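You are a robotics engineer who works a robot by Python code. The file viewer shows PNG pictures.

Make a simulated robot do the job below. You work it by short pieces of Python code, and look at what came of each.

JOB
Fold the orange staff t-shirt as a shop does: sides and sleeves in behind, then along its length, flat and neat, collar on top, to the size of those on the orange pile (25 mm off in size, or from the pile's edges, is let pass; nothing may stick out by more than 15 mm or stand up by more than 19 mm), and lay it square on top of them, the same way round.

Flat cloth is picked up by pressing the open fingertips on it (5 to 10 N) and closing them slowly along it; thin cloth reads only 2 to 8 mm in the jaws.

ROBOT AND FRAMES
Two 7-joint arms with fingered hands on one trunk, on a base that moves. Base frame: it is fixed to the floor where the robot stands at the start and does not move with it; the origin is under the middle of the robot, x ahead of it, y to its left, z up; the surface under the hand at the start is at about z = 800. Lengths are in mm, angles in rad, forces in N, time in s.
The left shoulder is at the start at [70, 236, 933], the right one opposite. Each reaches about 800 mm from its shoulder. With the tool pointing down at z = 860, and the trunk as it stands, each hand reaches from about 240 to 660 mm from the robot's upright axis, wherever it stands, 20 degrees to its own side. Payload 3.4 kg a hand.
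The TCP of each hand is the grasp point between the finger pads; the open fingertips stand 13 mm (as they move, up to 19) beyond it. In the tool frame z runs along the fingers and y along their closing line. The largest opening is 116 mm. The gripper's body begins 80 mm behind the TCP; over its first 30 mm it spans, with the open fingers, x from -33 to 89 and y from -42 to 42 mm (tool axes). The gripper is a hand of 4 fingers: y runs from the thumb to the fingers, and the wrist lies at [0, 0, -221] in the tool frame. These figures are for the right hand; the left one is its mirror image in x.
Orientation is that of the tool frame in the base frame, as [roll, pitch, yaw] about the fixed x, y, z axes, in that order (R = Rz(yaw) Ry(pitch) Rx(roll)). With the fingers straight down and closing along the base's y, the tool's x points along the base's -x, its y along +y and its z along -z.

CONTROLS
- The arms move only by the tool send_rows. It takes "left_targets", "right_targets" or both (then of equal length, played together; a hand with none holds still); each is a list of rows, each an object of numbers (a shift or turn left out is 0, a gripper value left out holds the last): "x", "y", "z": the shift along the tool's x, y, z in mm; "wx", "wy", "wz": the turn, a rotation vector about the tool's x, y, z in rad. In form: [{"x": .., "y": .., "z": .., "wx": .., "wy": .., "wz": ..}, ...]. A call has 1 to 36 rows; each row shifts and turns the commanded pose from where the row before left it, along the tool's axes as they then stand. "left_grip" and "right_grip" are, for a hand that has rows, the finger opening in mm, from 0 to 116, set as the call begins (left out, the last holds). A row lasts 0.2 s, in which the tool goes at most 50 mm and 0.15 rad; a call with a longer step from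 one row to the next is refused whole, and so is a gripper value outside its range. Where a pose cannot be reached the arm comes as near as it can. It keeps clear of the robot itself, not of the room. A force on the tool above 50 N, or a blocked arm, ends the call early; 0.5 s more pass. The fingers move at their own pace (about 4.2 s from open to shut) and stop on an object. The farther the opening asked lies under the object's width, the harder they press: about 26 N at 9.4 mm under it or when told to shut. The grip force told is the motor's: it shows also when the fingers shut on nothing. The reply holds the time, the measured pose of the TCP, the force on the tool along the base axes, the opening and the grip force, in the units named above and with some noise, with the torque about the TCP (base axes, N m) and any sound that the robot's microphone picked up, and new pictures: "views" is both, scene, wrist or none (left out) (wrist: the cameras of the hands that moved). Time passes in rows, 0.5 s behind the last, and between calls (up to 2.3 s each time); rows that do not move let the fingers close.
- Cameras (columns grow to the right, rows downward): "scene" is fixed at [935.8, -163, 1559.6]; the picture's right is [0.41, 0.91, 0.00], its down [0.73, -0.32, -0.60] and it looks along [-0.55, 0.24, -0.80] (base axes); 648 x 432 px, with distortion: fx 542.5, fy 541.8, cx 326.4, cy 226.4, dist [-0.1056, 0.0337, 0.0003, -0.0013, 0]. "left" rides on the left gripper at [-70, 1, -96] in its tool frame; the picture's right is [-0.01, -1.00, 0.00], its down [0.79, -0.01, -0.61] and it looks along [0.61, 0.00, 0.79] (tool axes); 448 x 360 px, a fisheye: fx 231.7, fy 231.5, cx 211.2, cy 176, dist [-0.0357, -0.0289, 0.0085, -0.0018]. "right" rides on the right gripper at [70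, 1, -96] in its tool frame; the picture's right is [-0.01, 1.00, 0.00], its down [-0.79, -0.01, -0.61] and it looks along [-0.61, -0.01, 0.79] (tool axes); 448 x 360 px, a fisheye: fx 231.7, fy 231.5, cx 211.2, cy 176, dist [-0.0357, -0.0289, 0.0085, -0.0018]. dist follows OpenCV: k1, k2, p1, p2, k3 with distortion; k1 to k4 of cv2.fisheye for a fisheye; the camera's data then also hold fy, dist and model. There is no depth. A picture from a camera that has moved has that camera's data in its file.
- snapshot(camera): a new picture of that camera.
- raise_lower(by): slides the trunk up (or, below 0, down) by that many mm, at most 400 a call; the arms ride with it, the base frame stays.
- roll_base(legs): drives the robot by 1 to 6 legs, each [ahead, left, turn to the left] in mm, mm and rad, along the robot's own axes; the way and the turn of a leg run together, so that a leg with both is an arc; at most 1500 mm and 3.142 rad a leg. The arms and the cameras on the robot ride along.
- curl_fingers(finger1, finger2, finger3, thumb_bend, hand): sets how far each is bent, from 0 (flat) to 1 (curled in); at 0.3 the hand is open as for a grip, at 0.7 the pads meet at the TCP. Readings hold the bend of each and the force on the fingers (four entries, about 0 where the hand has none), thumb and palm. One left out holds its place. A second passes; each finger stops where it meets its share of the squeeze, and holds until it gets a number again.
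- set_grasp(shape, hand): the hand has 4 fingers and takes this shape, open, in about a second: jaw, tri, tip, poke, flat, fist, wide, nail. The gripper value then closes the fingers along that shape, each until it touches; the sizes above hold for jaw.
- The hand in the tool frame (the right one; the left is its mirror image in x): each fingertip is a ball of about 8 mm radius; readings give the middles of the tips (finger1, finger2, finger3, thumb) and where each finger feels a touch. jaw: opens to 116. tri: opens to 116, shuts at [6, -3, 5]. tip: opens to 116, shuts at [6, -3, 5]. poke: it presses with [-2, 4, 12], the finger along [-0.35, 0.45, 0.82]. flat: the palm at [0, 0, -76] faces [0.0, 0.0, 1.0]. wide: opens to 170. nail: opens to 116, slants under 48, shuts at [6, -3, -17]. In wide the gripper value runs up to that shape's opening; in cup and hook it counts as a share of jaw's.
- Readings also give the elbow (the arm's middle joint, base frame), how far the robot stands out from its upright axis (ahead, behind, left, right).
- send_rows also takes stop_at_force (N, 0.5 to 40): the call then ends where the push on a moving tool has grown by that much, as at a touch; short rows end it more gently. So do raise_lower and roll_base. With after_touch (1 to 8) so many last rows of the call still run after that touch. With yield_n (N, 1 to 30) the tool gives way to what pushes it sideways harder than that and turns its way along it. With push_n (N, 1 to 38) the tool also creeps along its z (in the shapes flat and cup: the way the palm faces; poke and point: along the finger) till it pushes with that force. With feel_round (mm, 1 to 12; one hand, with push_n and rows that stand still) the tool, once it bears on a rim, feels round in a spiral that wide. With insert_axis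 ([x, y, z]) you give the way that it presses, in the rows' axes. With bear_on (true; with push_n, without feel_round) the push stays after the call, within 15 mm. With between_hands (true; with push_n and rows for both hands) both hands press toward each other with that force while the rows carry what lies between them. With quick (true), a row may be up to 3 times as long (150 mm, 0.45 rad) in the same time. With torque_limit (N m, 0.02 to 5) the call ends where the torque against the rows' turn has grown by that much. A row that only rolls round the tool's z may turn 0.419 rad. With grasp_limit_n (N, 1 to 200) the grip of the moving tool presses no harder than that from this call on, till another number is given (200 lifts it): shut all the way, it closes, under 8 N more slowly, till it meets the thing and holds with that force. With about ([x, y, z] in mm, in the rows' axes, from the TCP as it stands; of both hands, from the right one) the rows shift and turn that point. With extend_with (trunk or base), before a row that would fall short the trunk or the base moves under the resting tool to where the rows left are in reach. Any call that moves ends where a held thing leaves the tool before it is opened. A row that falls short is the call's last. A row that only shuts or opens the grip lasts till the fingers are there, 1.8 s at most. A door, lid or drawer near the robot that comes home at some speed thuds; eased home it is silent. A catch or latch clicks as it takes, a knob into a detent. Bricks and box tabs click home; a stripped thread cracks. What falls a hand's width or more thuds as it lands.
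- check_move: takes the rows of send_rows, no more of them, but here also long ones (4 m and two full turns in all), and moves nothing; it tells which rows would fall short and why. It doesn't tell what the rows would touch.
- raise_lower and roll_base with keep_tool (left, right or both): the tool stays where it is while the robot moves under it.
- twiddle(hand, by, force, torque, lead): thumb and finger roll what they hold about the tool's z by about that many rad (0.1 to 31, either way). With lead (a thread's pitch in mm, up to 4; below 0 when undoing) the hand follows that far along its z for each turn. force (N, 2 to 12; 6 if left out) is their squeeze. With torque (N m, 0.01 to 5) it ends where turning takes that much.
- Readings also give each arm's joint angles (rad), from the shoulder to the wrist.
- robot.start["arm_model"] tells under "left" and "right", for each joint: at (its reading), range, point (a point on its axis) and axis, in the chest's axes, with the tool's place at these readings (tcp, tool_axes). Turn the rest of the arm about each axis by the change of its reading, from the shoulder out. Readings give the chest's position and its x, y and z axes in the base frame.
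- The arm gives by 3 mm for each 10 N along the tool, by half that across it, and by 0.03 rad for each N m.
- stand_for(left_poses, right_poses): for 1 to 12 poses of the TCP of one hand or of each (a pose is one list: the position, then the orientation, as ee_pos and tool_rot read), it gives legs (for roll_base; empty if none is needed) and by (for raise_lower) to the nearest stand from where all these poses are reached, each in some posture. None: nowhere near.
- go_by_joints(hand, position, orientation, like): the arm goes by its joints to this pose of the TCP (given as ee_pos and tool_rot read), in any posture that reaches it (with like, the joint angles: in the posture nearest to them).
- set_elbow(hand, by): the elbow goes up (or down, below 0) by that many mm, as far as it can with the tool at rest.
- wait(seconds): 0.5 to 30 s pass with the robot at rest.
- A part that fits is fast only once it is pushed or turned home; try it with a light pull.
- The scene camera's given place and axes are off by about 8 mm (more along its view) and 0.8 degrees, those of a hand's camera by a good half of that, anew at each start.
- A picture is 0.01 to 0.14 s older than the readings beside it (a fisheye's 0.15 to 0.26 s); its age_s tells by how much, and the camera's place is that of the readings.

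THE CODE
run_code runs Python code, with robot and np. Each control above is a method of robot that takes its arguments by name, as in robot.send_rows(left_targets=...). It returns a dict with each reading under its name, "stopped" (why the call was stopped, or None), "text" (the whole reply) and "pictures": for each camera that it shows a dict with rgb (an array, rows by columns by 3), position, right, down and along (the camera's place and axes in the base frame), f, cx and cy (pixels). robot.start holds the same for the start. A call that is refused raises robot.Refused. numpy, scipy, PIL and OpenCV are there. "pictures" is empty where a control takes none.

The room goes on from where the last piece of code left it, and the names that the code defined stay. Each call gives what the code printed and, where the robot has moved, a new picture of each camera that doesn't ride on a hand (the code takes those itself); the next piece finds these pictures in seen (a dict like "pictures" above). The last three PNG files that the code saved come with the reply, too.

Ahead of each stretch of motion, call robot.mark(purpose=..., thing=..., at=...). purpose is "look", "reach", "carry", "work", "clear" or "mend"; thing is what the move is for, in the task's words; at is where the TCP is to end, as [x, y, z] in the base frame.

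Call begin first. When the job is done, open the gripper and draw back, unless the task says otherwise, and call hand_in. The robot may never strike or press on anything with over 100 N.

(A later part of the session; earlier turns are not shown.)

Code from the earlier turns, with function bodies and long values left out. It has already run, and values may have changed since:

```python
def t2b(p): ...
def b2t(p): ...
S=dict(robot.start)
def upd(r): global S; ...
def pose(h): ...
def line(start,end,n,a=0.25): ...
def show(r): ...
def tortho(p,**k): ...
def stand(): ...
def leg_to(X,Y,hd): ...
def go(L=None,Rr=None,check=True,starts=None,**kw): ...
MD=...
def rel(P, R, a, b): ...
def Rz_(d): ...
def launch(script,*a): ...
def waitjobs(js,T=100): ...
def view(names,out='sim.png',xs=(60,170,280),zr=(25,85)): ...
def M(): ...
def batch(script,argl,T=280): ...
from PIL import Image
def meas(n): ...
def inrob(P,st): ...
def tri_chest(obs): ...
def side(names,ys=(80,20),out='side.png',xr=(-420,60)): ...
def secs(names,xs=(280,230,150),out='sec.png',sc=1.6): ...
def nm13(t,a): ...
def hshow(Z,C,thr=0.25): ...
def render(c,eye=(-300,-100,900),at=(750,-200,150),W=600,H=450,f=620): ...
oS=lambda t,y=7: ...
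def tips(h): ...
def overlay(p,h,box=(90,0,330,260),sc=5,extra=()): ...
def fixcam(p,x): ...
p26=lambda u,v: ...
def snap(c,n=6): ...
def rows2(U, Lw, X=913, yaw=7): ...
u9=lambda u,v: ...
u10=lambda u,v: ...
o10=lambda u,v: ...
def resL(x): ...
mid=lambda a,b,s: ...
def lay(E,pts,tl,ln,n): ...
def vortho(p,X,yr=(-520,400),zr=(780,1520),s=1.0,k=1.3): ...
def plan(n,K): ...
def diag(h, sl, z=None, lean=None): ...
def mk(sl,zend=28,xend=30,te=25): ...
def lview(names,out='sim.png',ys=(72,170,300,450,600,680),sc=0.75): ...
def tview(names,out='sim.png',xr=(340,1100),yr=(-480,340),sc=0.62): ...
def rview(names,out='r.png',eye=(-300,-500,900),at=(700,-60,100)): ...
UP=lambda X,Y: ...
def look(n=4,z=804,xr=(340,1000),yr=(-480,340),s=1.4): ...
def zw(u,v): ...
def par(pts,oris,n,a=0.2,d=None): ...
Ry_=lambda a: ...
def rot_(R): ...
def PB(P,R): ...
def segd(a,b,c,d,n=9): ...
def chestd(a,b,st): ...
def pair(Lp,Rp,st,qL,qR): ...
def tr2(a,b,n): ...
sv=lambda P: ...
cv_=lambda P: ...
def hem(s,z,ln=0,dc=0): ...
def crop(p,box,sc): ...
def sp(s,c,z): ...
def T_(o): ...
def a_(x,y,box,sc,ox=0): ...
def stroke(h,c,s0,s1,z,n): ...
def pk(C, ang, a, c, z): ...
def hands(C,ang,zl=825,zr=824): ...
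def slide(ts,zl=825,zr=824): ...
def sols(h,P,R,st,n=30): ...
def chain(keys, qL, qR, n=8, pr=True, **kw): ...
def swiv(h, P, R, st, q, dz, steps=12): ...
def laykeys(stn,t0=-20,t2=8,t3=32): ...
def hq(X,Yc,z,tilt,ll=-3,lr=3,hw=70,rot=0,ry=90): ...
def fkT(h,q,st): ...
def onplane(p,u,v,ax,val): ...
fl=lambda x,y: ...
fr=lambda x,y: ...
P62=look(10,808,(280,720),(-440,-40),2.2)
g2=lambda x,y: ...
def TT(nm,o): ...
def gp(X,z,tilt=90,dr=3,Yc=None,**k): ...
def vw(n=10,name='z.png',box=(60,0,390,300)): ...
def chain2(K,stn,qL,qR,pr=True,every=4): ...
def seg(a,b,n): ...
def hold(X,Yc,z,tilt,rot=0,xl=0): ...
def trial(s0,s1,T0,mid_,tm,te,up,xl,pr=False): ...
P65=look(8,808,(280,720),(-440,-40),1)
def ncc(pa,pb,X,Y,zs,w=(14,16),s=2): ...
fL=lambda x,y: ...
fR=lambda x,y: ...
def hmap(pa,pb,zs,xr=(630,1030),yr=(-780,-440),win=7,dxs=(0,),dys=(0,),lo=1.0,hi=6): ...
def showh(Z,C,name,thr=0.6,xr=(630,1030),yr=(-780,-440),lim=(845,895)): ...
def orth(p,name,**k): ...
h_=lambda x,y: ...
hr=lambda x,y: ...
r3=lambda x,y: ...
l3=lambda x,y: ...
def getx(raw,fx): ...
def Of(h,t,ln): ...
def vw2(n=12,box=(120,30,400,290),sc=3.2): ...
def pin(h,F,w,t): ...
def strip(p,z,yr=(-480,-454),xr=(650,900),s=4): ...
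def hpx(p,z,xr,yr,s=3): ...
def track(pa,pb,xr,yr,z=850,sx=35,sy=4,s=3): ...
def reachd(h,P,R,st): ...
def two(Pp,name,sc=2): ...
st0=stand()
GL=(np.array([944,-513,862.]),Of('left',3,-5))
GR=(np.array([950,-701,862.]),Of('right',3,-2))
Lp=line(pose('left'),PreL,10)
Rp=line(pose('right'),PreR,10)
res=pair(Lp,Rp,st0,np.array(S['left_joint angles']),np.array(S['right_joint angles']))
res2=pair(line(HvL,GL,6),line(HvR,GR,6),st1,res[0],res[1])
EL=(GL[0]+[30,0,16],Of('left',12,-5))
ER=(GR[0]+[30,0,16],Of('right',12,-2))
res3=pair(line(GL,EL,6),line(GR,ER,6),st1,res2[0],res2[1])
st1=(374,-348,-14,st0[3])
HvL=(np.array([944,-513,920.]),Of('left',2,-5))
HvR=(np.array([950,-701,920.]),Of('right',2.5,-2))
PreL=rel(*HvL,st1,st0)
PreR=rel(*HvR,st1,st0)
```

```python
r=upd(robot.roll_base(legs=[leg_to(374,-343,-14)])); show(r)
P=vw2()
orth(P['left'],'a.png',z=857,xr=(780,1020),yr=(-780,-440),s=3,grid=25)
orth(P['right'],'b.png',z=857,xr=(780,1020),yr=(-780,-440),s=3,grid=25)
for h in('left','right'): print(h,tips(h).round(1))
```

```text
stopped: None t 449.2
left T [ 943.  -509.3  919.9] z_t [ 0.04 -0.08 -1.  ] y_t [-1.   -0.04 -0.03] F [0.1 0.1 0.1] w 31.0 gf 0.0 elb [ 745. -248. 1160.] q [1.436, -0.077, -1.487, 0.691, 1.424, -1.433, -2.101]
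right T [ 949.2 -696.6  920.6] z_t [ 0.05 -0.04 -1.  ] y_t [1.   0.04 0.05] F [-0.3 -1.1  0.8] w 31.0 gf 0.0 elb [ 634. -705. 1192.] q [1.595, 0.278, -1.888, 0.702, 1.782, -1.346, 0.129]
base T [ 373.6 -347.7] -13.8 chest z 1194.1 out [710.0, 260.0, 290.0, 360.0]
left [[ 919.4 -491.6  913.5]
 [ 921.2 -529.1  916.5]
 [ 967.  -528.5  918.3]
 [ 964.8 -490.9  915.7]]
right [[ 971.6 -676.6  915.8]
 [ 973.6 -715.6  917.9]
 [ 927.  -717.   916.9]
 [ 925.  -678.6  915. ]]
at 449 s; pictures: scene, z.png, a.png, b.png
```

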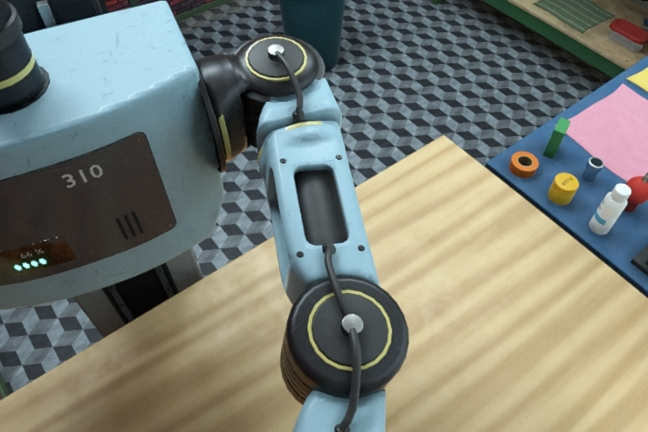

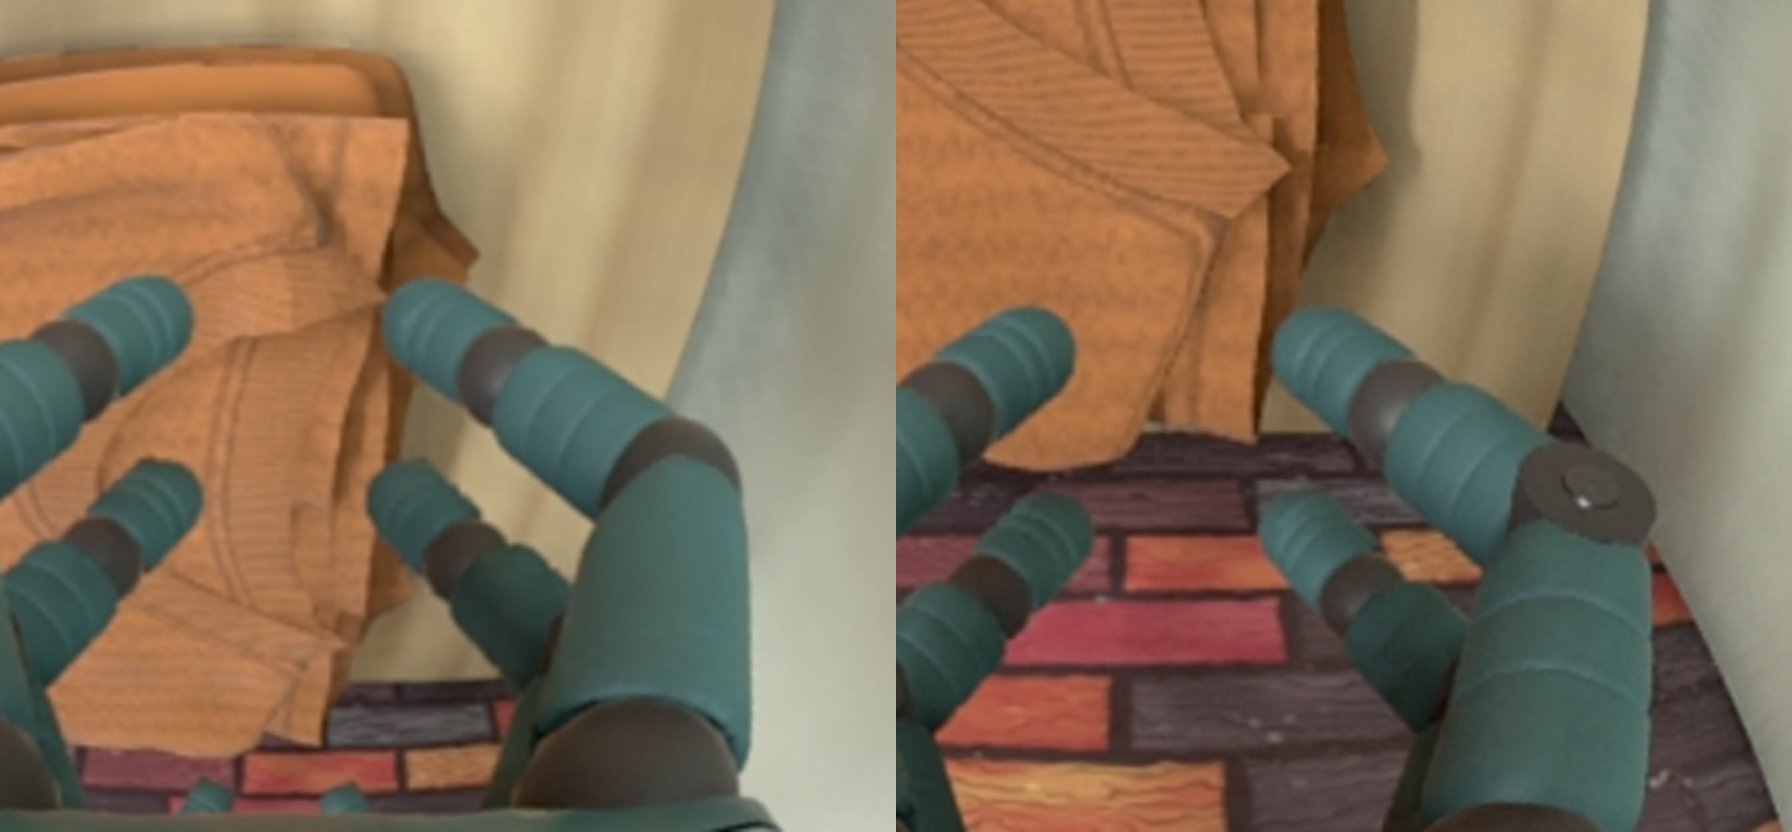

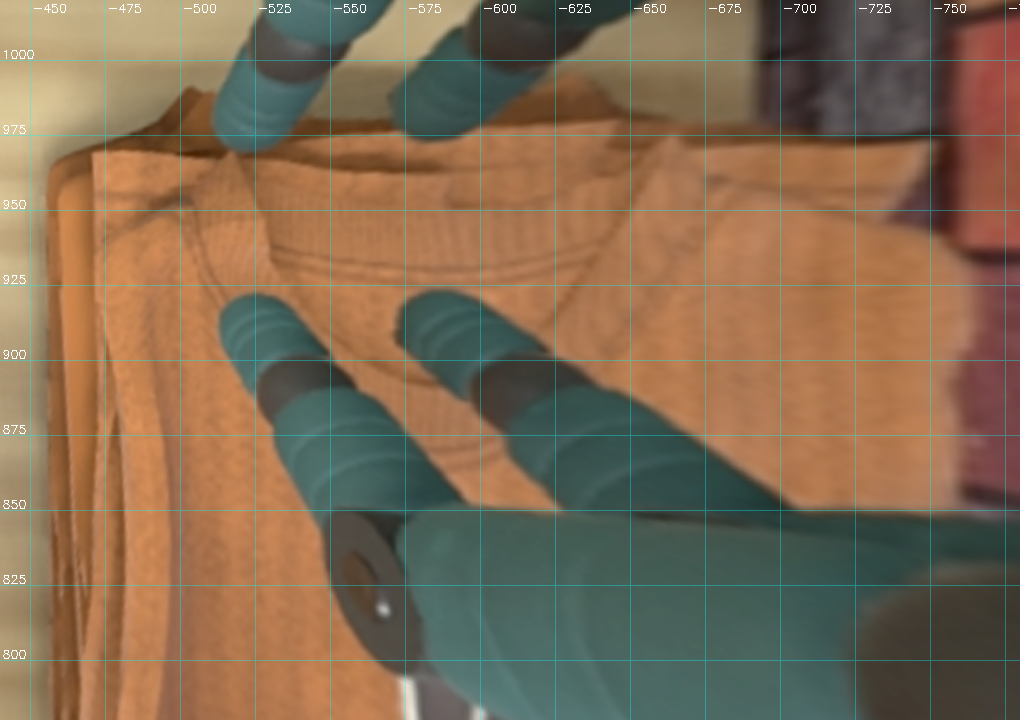

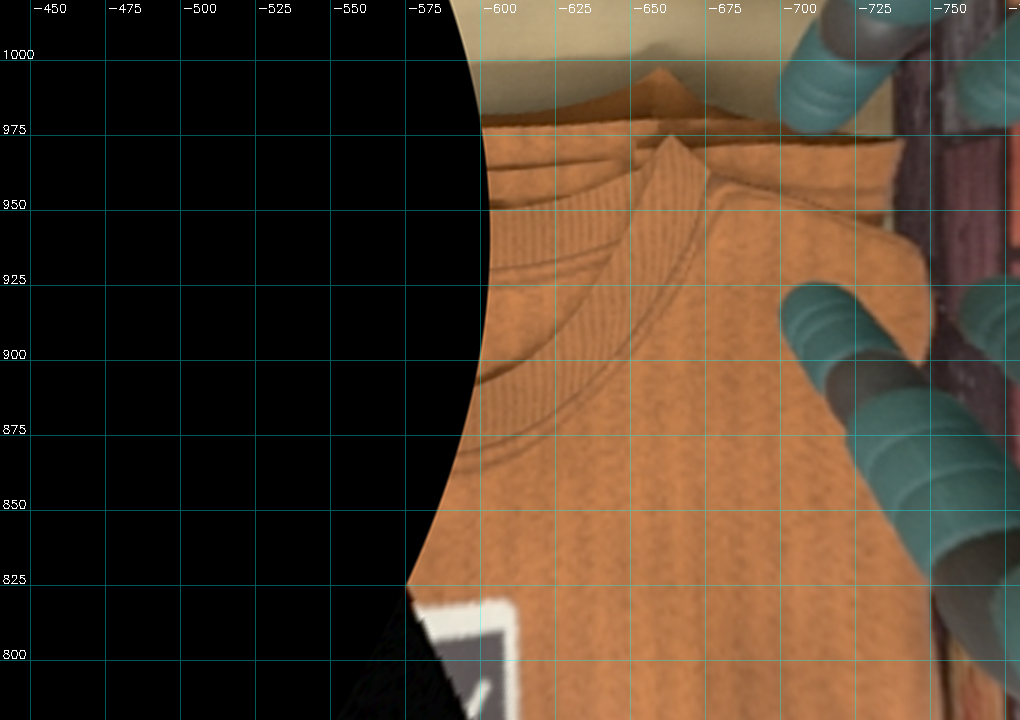

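```python
P90=P
GL=(np.array([933,-514,869.]),Of('left',1,-3)); GR=(np.array([936,-703,869.]),Rz_(-10)@Of('right',1,-1))
st=stand(); print(round(reachd('left',*GL,st)),round(reachd('right',*GR,st)))
for G_ in(GL,GR): print((G_[0]+np.array([[19,28,5],[-19,28,5],[-19,-28,5],[19,-28,5]])@G_[1].T).round(1))
Lp=line(pose('left'),GL,7); Rp=line(pose('right'),GR,7)
res=pair(Lp,Rp,st,np.array(S['left_joint angles']),np.array(S['right_joint angles'])); print(res)
if res[-1][1]>-717 and res[2]<2 and res[3]<2:
    robot.mark(purpose='reach',thing='orange staff t-shirt',at=t2b(GL[0]).tolist())
    r=go(Lp,Rp,left_grip=40,right_grip=40)
    P=P91=vw2()
    for h in('left','right'): print(h,tips(h).round(1))
```

```text
572 563
[[ 905.8 -534.2  864.5]
 [ 904.5 -496.3  862.5]
 [ 960.4 -494.3  863.5]
 [ 961.7 -532.2  865.5]]
[[ 966.4 -688.2  864.2]
 [ 961.1 -725.8  864.8]
 [ 905.7 -718.   863.8]
 [ 911.  -680.4  863.2]]
(array([ 1.35024026, -0.18816802, -1.52530363,  0.51713374,  1.40399715,
       -1.37371991, -2.15606001]), array([ 1.49747495,  0.28510813, -1.90725569,  0.67393919,  1.78879993,
       -1.28535433,  0.2725528 ]), 0, 0, 187, 92, array([ 732., -275., 1139.]), array([ 638., -708., 1166.]))
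stopped: None t 451.7
left T [ 933.2 -514.1  869.5] z_t [ 0.02 -0.05 -1.  ] y_t [-1.   -0.03 -0.02] F [ 0.7 -0.2 -0.1] w 40.3 gf 0.1 elb [ 728. -272. 1139.] q [1.353, -0.182, -1.506, 0.522, 1.386, -1.381, -2.157]
right T [ 936.4 -703.   869. ] z_t [ 0.02 -0.02 -1.  ] y_t [ 0.99 -0.14  0.02] F [ 0.2 -0.7  0.7] w 40.3 gf 0.1 elb [ 633. -705. 1165.] q [1.494, 0.276, -1.88, 0.656, 1.766, -1.295, 0.269]
base T [ 373.6 -347.8] -13.8 chest z 1194.1 out [700.0, 260.0, 300.0, 350.0]
left [[ 904.6 -497.3  863.9]
 [ 905.9 -534.7  866.3]
 [ 962.1 -532.1  866.5]
 [ 961.3 -495.6  865. ]]
right [[ 967.6 -688.2  863.5]
 [ 961.9 -725.8  865. ]
 [ 906.1 -717.   865.1]
 [ 911.3 -680.2  864.7]]
at 452 s; pictures: scene, z.png
```

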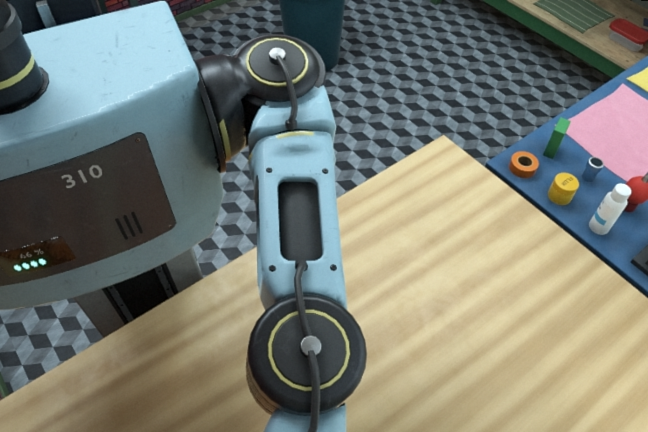

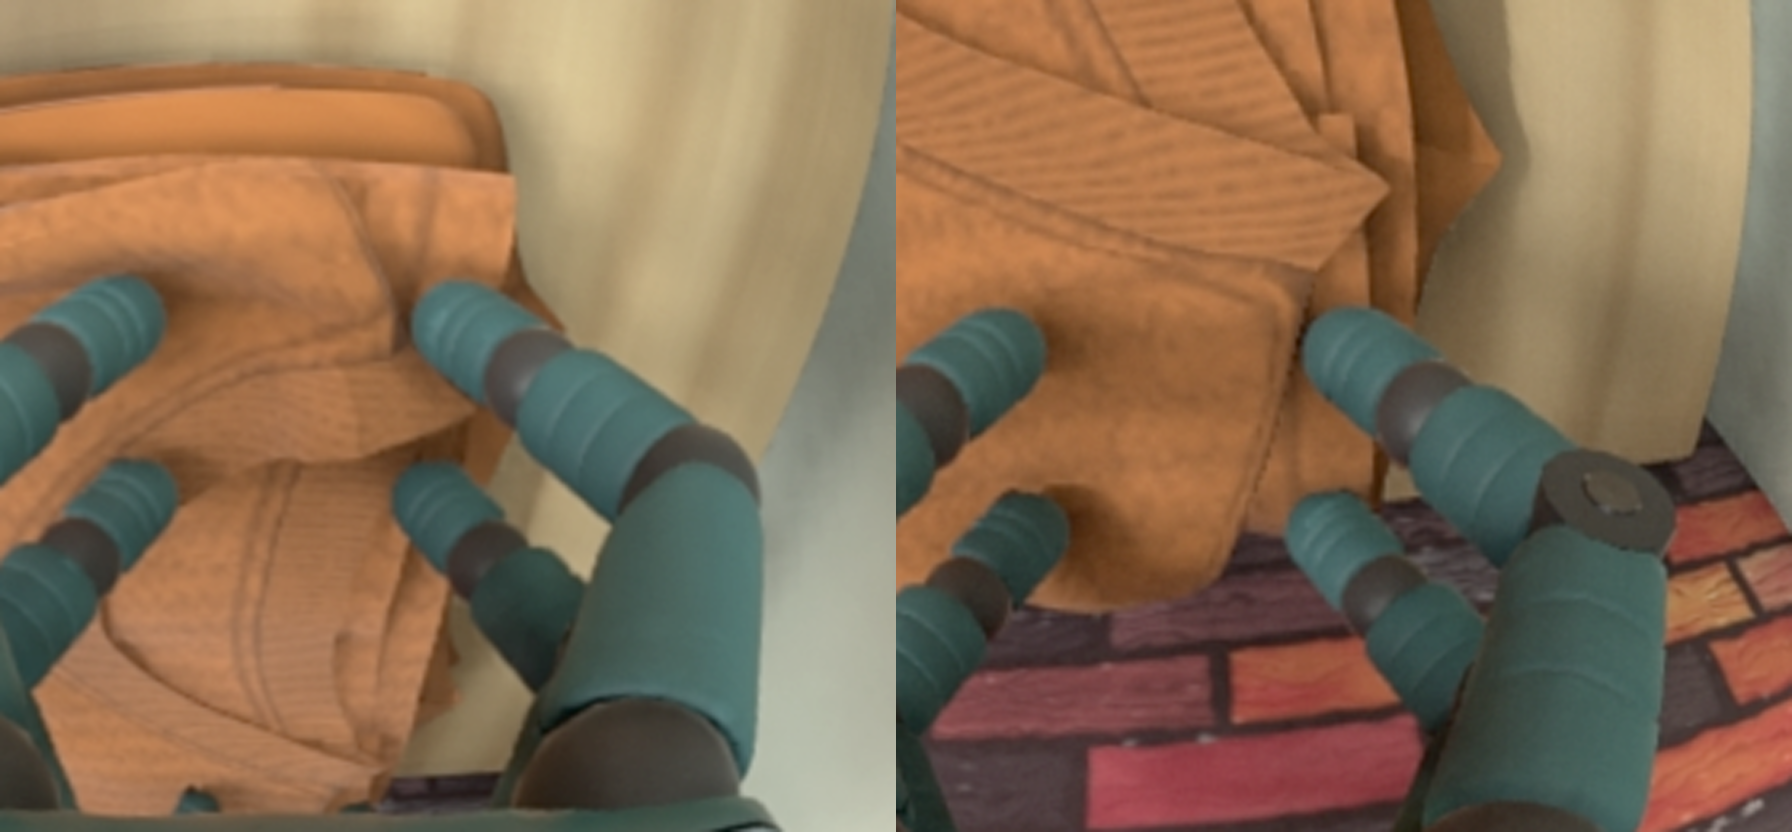

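```python
def uv(x,y): return (120+(x+.5)/3.2-.5,30+(y+.5)/3.2-.5)
for nm,c,a,b in[('R seam','right',(333,218),(417,271)),('R tip','right',(394,167),(494,187)),('R hem flap','right',(376,117),(458,116)),('pile tip R','right',(492,159),(606,158)),('L seam','left',(328,250),(393,352)),('L hem corner','left',(408,120),(516,179)),('R tip from L','left',(347,643),(387,775))]:
    TT(nm,[(P90[c],*uv(*a)),(P91[c],*uv(*b))])
```

```text
R seam [ 962.1 -674.9  861.7] [0.2, 0.2]
R tip [ 973.6 -660.6  866.6] [0.3, 0.3]
R hem flap [ 968.1 -648.7  871. ] [0.3, 0.3]
pile tip R [1004.8 -665.   835.8] [0.2, 0.2]
L seam [ 954.5 -509.5  848.6] [1.0, 1.0]
L hem corner [ 971.2 -473.   848.6] [0.1, 0.1]
R tip from L [ 973.5 -653.3  863.9] [0.8, 0.8]
at 452 s; pictures: none, as the robot has not moved
```

```python
pl,pr=pose('left'),pose('right')
a=(pl[0]+[0,0,-7.5],pl[1]); b=(pr[0]+[0,0,-5.5],pr[1])
robot.mark(purpose='reach',thing='orange staff t-shirt',at=t2b(a[0]+[-4,0,0]).tolist())
r=go(line(pl,a,3),line(pr,b,3))
if r and not r['stopped']:
    a2=(a[0]+[-4,0,0],a[1]); b2=(b[0]+[-3,0.5,0],b[1])
    r=go(line(a,a2,9,a=0),line(b,b2,9,a=0),starts={'left':a,'right':b},left_grip=0,right_grip=0)
P=P92=vw2()
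for h in('left','right'): print(h,tips(h).round(1),S[h+'_finger forces'])
```

```text
stopped: None t 452.9
left T [ 932.5 -513.9  863. ] z_t [ 0.02 -0.05 -1.  ] y_t [-1.   -0.03 -0.02] F [ 1.5 -0.2  3.6] w 40.0 gf 0.0 elb [ 725. -276. 1136.] q [1.34, -0.197, -1.506, 0.49, 1.382, -1.368, -2.173]
right T [ 936.  -703.5  863.5] z_t [ 0.02 -0.02 -1.  ] y_t [ 0.99 -0.14  0.02] F [-0.6 -0.7  1. ] w 40.3 gf 0.0 elb [ 633. -703. 1161.] q [1.48, 0.267, -1.878, 0.637, 1.763, -1.288, 0.26]
base T [ 373.6 -347.8] -13.8 chest z 1194.2 out [700.0, 260.0, 300.0, 350.0]
stopped: None t 457.2
left T [ 929.1 -513.9  863.2] z_t [ 0.02 -0.05 -1.  ] y_t [-1.   -0.04 -0.02] F [ 2.5 -1.2  2.5] w 0.0 gf 26.1 elb [ 730. -269. 1135.] q [1.339, -0.164, -1.51, 0.56, 1.375, -1.372, -2.135]
right T [ 933.4 -702.3  863.9] z_t [ 0.02 -0.02 -1.  ] y_t [ 0.99 -0.14  0.02] F [ 0.7 -0.8  1.7] w 0.0 gf 25.9 elb [ 631. -709. 1163.] q [1.489, 0.29, -1.88, 0.684, 1.756, -1.283, 0.283]
base T [ 373.6 -347.8] -13.8 chest z 1194.1 out [680.0, 260.0, 300.0, 360.0]
left [[ 910.9 -494.9  858.8]
 [ 921.7 -533.1  856.8]
 [ 937.2 -532.8  857.7]
 [ 928.  -496.   859.8]] [0.0, 0.0, 0.0, 0.0, 0.0, 0.0]
right [[ 946.7 -684.9  857.8]
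 [ 938.9 -722.   859.2]
 [ 923.5 -720.2  857.8]
 [ 930.6 -684.   858. ]] [0.0, 0.1, 0.1, 0.0, 0.1, 0.0]
at 458 s; pictures: scene, z.png
```

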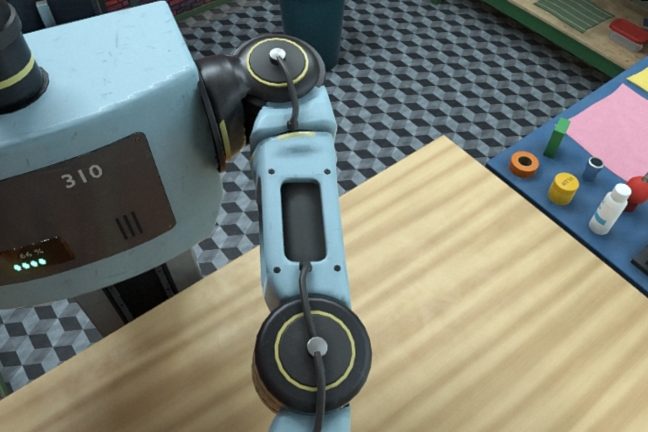

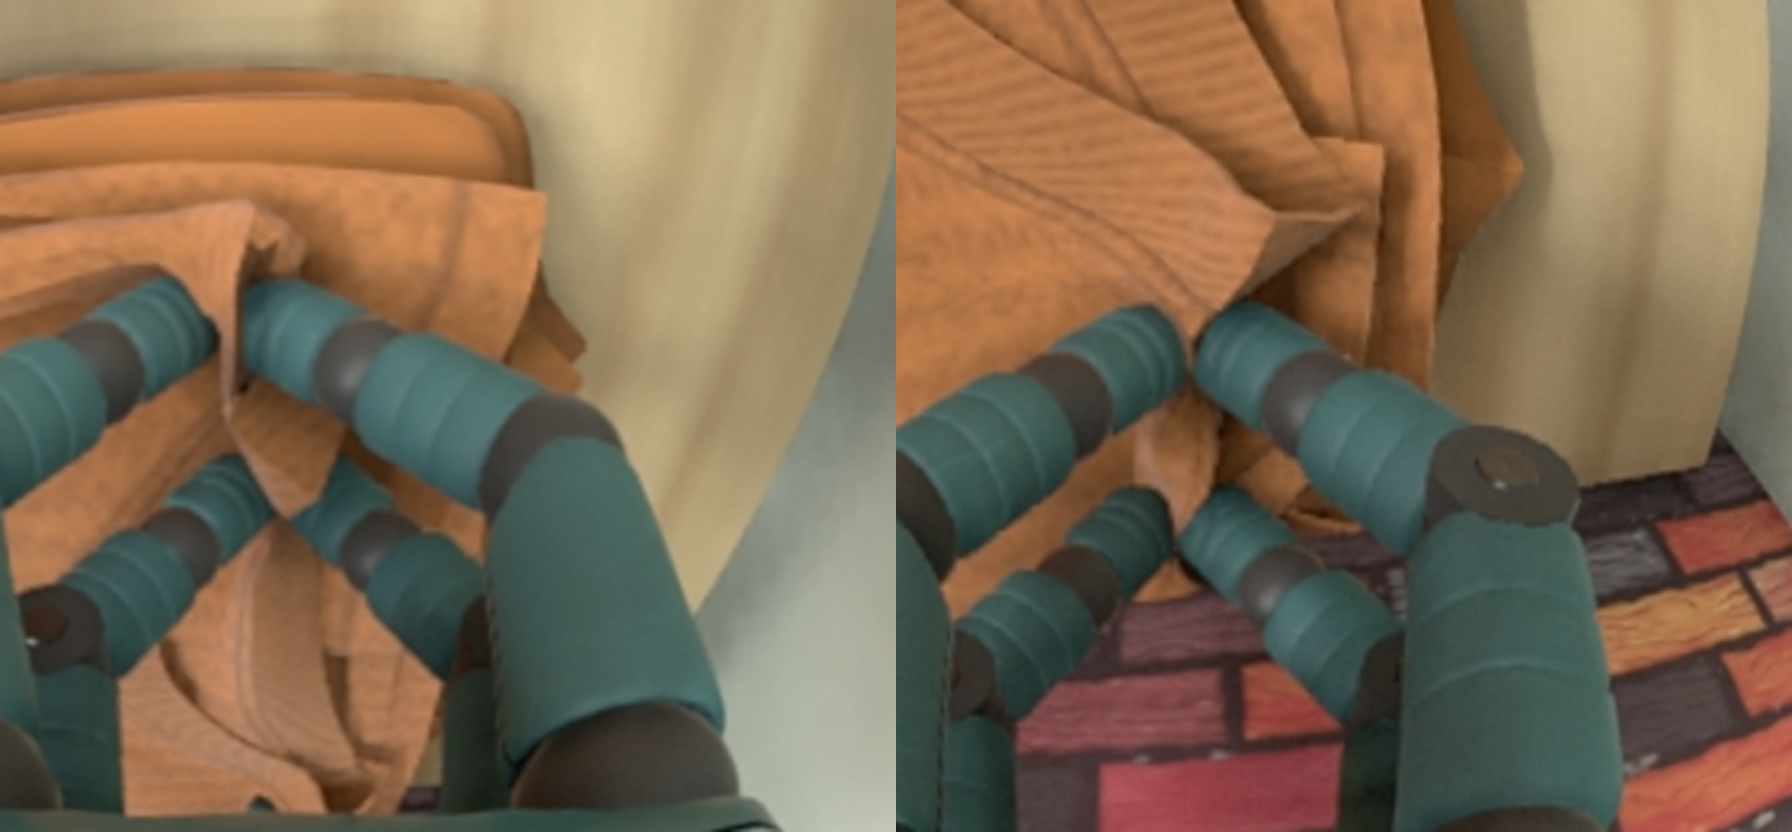

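```python
pl,pr=pose('left'),pose('right')
a=(pl[0]+[6,0,17],Of('left',2,-3)); b=(pr[0]+[6,0,17],Rz_(-10)@Of('right',2,-1))
robot.mark(purpose='work',thing='orange staff t-shirt',at=t2b(pl[0]+[32,1,14]).tolist())
r=go(line(pl,a,5),line(pr,b,5))
P=P93=vw2(box=(140,60,340,260),sc=4.4)
for h in('left','right'): print(h,tips(h).round(1),S[h+'_finger forces'])
```

```text
stopped: None t 459.0
left T [ 935.  -513.8  878.9] z_t [ 0.03 -0.05 -1.  ] y_t [-1.   -0.03 -0.03] F [-0.  -0.5 -0.3] w 0.0 gf 26.1 elb [ 731. -268. 1142.] q [1.367, -0.164, -1.497, 0.56, 1.374, -1.395, -2.136]
right T [ 939.6 -702.5  880.3] z_t [ 0.03 -0.02 -1.  ] y_t [ 0.99 -0.14  0.03] F [-0.2 -0.4  0.3] w 0.0 gf 26.5 elb [ 632. -708. 1170.] q [1.511, 0.288, -1.864, 0.679, 1.754, -1.304, 0.279]
base T [ 373.6 -347.8] -13.8 chest z 1194.1 out [680.0, 260.0, 300.0, 360.0]
left [[ 916.8 -494.7  874.4]
 [ 927.6 -532.9  872.3]
 [ 943.1 -532.6  873.4]
 [ 933.  -495.1  876.2]] [0.1, 0.1, 0.0, 0.1, 0.1, 0.0]
right [[ 952.9 -685.1  874.3]
 [ 943.7 -722.2  873.9]
 [ 929.8 -720.4  874.1]
 [ 936.9 -684.3  874.4]] [0.0, 0.0, 0.0, 0.0, 0.1, 0.0]
at 460 s; pictures: scene, z.png
```

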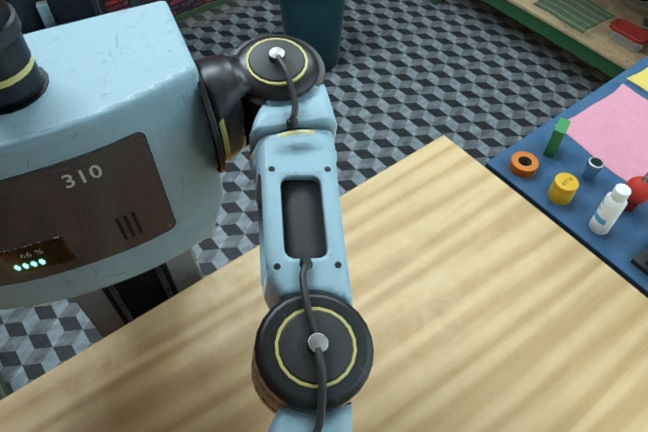

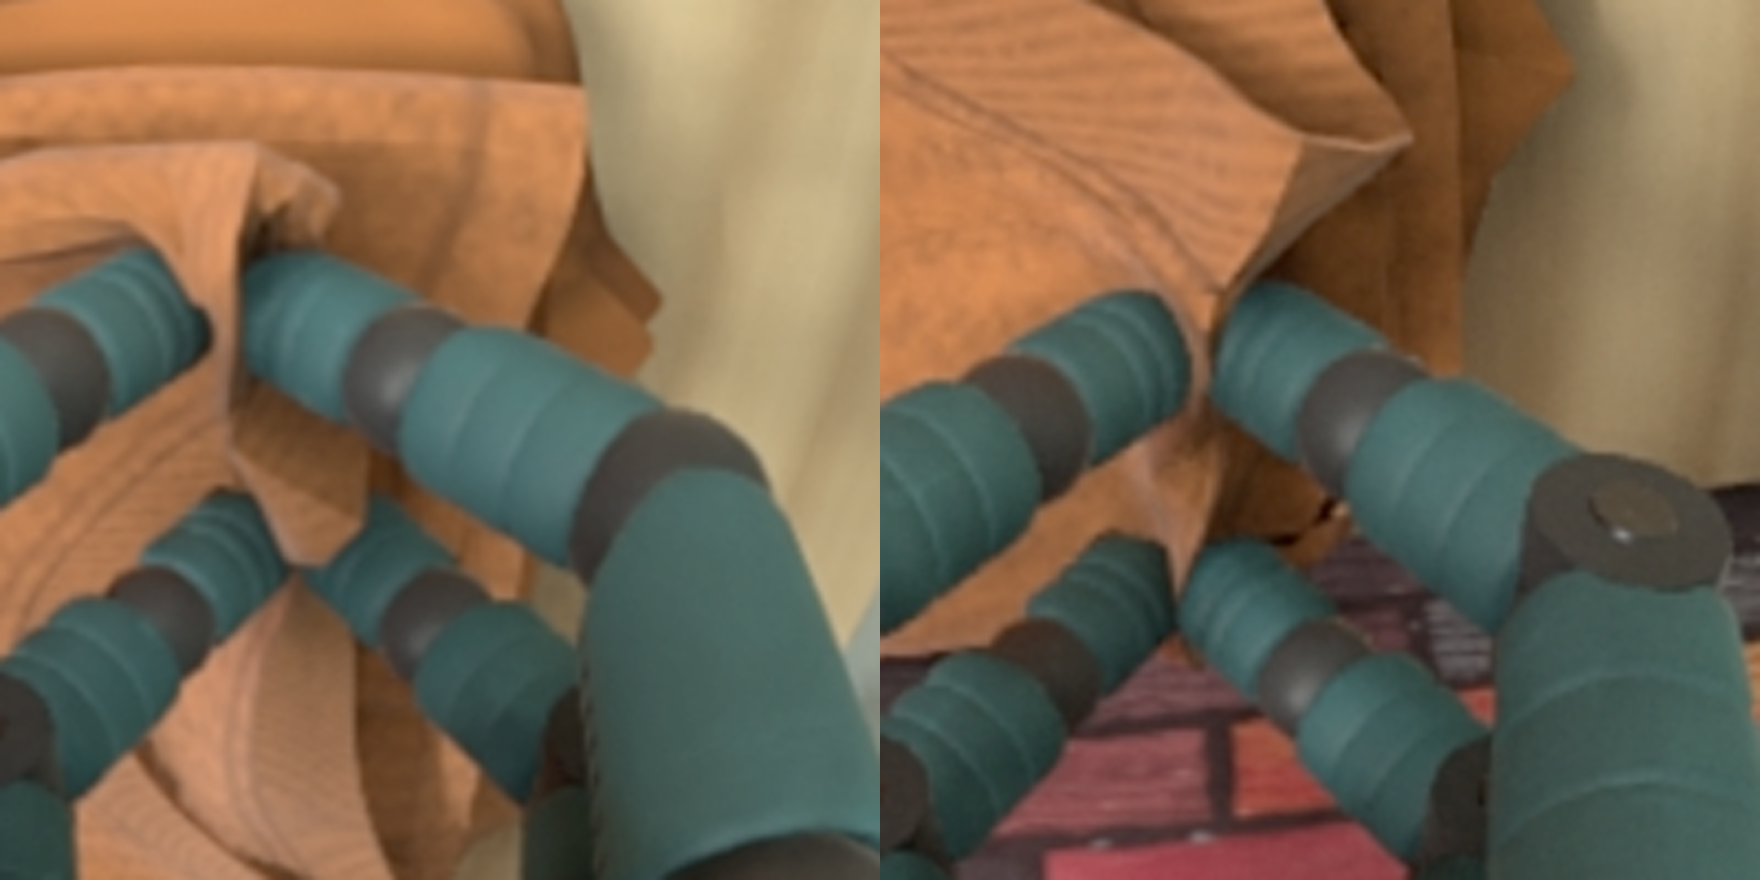

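```python
pl,pr=pose('left'),pose('right')
a=(pl[0]+[20,0.7,0],Of('left',6,-3)); b=(pr[0]+[20,0.7,0],Rz_(-8)@Of('right',5,-1))
st=stand(); print(round(reachd('left',*a,st)),round(reachd('right',*b,st)))
r=go(line(pl,a,7),line(pr,b,7))
P=P94=vw2(box=(140,60,340,260),sc=4.4)
def side(ps,name,**k):
    ims=[orth(p,None,**k) for p in ps]; Image.fromarray(np.hstack(ims).astype(np.uint8)).save(name)
side([P90['right'],P94['right']],'a.png',z=862,xr=(780,1020),yr=(-780,-560),s=3.5,grid=25)
side([P90['left'],P94['left']],'b.png',z=858,xr=(720,1020),yr=(-680,-440),s=3.2,grid=25)
```

```text
573 569
stopped: None t 464.4
left T [ 955.4 -513.6  879.2] z_t [ 0.11 -0.05 -0.99] y_t [-0.99 -0.04 -0.11] F [-0.2 -0.4 -0.1] w 0.0 gf 25.6 elb [ 729. -272. 1144.] q [1.372, -0.18, -1.515, 0.525, 1.326, -1.339, -2.145]
right T [ 959.5 -702.5  880.4] z_t [ 0.09 -0.03 -1.  ] y_t [ 0.99 -0.11  0.09] F [-1.2 -0.6  0.3] w 0.0 gf 25.8 elb [ 638. -693. 1165.] q [1.491, 0.229, -1.845, 0.571, 1.74, -1.26, 0.206]
base T [ 373.6 -347.8] -13.8 chest z 1194.1 out [700.0, 260.0, 300.0, 340.0]
at 465 s; pictures: scene, z.png, a.png, b.png
```

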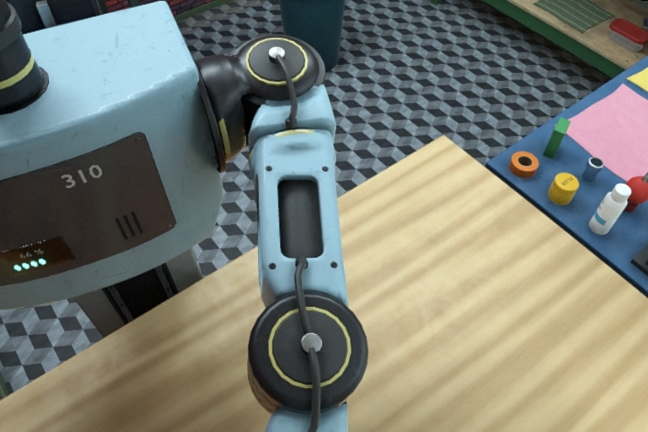

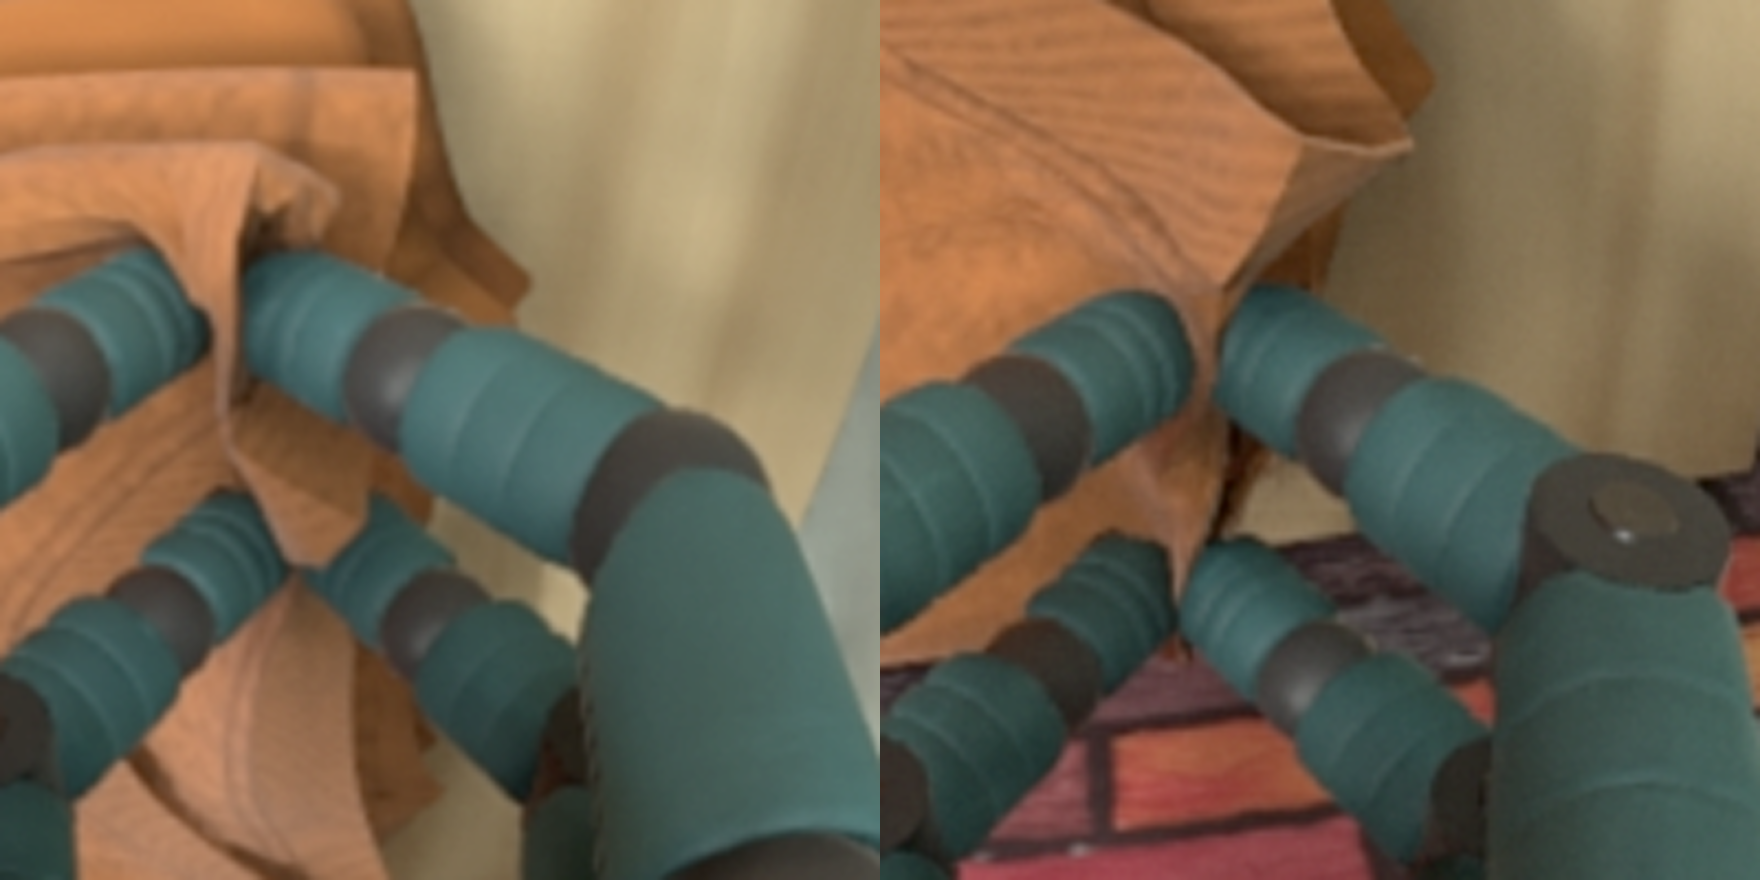

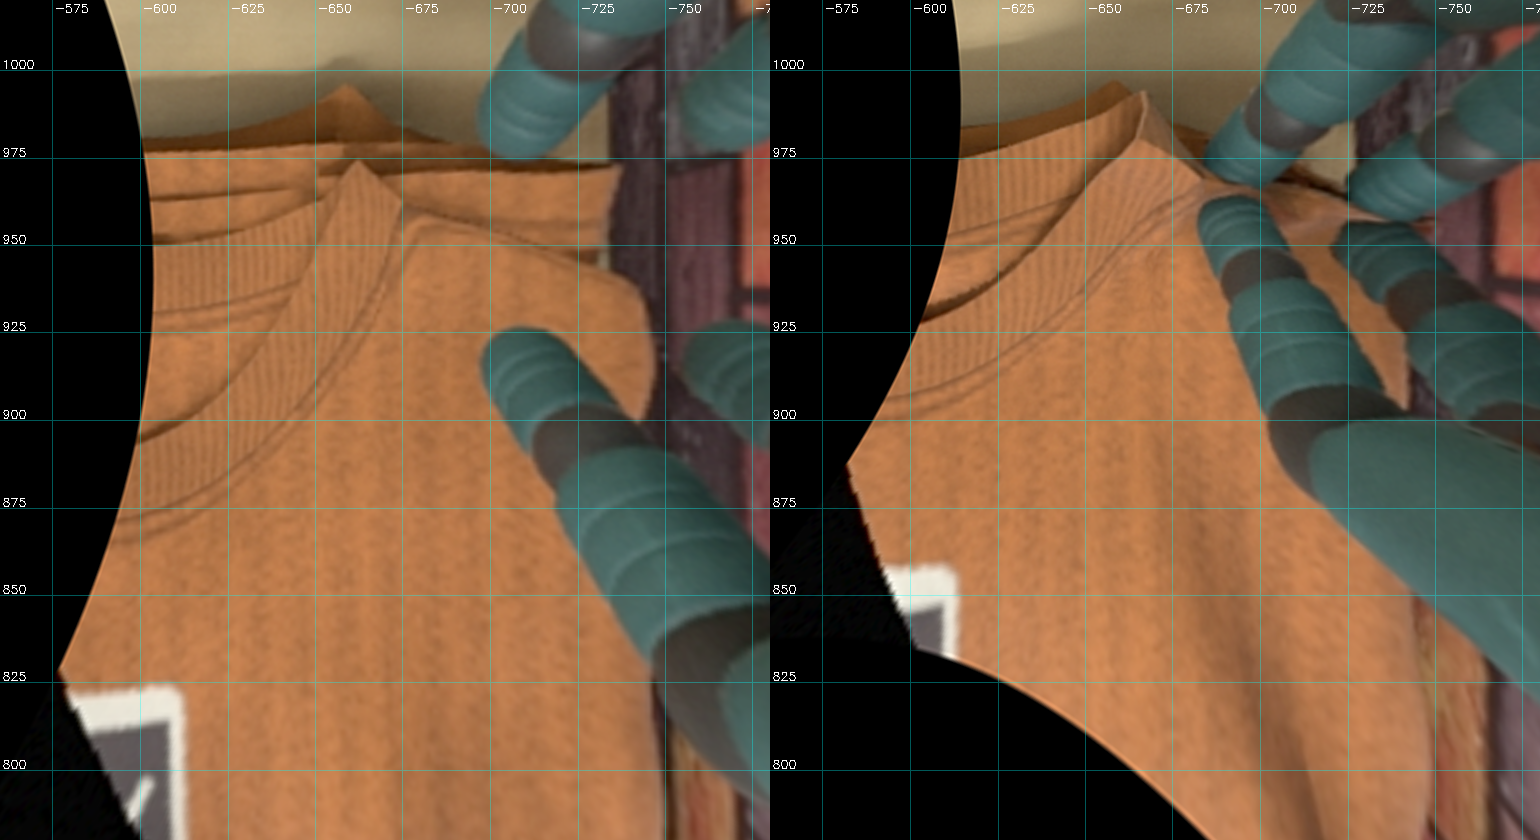

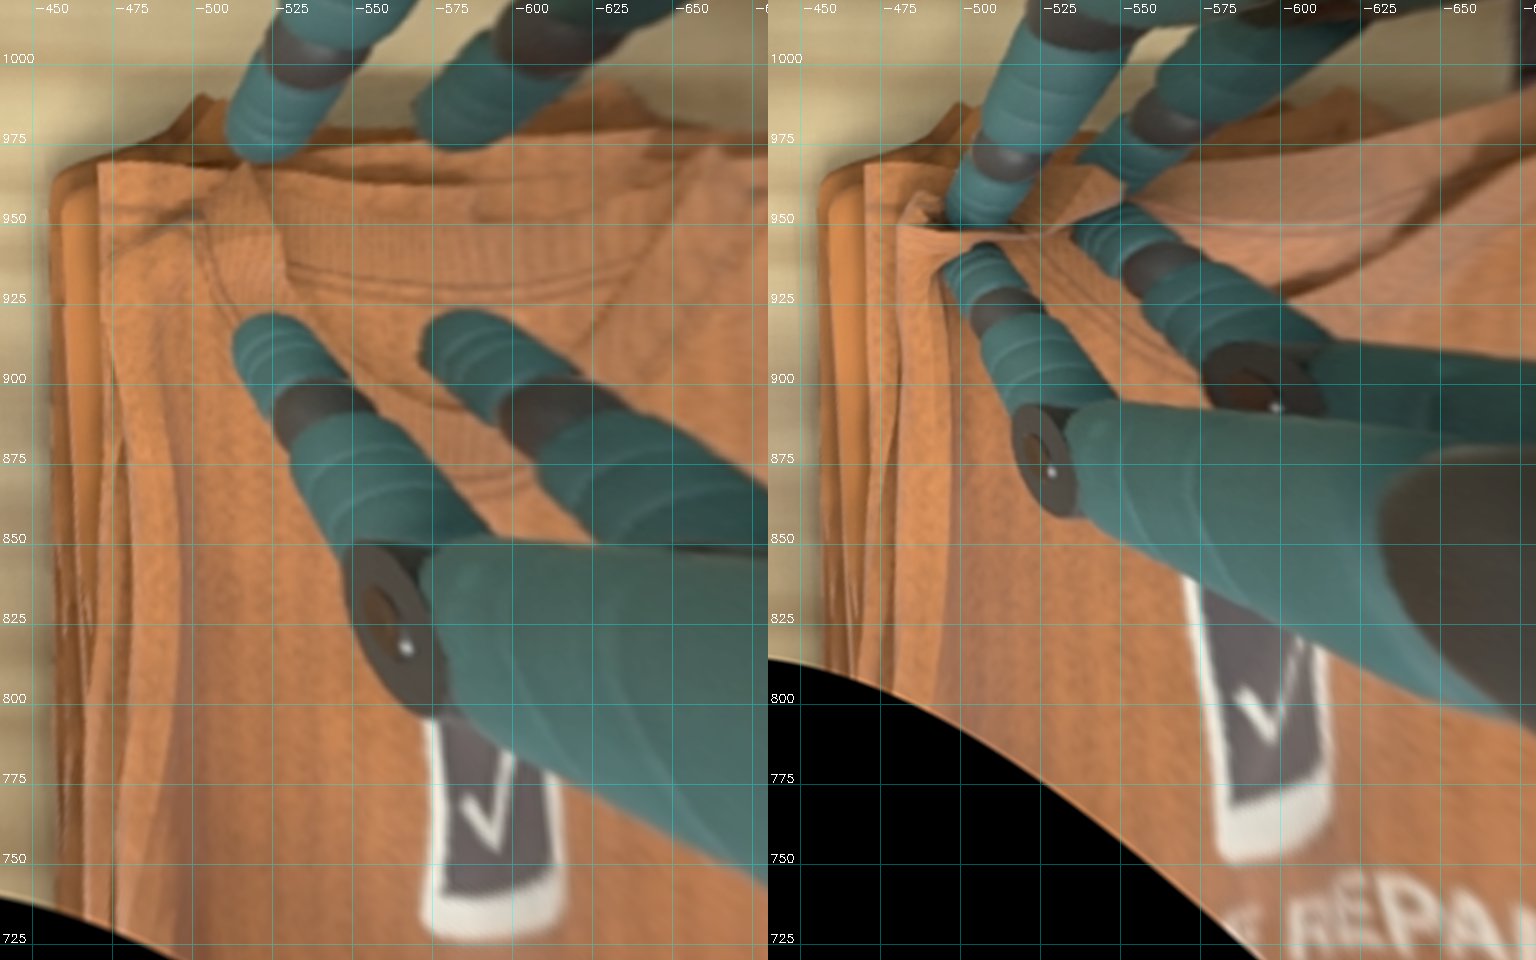

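```python
pl,pr=pose('left'),pose('right')
a=(pl[0]+[-7,0,-5],Of('left',5,-3)); b=(pr[0]+[-9,0,-5],Rz_(-8)@Of('right',3.5,-1))
robot.mark(purpose='carry',thing='orange staff t-shirt',at=t2b(a[0]).tolist())
r=go(line(pl,a,4),line(pr,b,4))
a2=(a[0]+[2,0,50],Of('left',4,-3)); b2=(b[0]+[2,3,50],Rz_(-2)@Of('right',2,-1))
st=stand(); print(round(reachd('left',*a2,st)),round(reachd('right',*b2,st)))
robot.mark(purpose='clear',thing='orange staff t-shirt',at=t2b(a2[0]).tolist())
r=go([a]*2+line(a,a2,8),[b]*2+line(b,b2,8),starts={'left':a,'right':b},left_grip=44,right_grip=44)
P=P95=vw2()
orth(P['left'],'a.png',z=860,xr=(600,1040),yr=(-800,-420),s=2.2,grid=25)
orth(P['right'],'b.png',z=860,xr=(780,1020),yr=(-780,-560),s=3.5,grid=25);
```

```text
stopped: None t 467.4
left T [ 948.4 -512.9  874.2] z_t [ 0.09 -0.05 -0.99] y_t [-1.   -0.04 -0.09] F [ 1.  -0.3  0.1] w 0.0 gf 26.2 elb [ 731. -270. 1141.] q [1.361, -0.168, -1.511, 0.55, 1.328, -1.349, -2.133]
right T [ 950.3 -702.   875.5] z_t [ 0.06 -0.03 -1.  ] y_t [ 0.99 -0.1   0.07] F [-0.1 -0.2 -0.1] w 0.0 gf 26.1 elb [ 635. -700. 1165.] q [1.492, 0.258, -1.85, 0.63, 1.731, -1.271, 0.225]
base T [ 373.6 -347.8] -13.8 chest z 1194.1 out [700.0, 260.0, 300.0, 350.0]
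569 567
stopped: None t 470.9
left T [ 950.1 -512.6  924.9] z_t [ 0.07 -0.05 -1.  ] y_t [-1.   -0.04 -0.07] F [ 0.   0.2 -0.7] w 43.7 gf 0.1 elb [ 739. -263. 1162.] q [1.438, -0.136, -1.454, 0.607, 1.351, -1.452, -2.122]
right T [ 952.2 -698.7  926. ] z_t [ 0.04 -0.02 -1.  ] y_t [1.   0.   0.04] F [-0.1 -0.9  0.4] w 45.3 gf 0.0 elb [ 637. -698. 1186.] q [1.567, 0.248, -1.805, 0.616, 1.733, -1.395, 0.115]
base T [ 373.6 -347.8] -13.8 chest z 1194.1 out [720.0, 260.0, 290.0, 340.0]
at 471 s; pictures: scene, z.png, a.png, b.png
```

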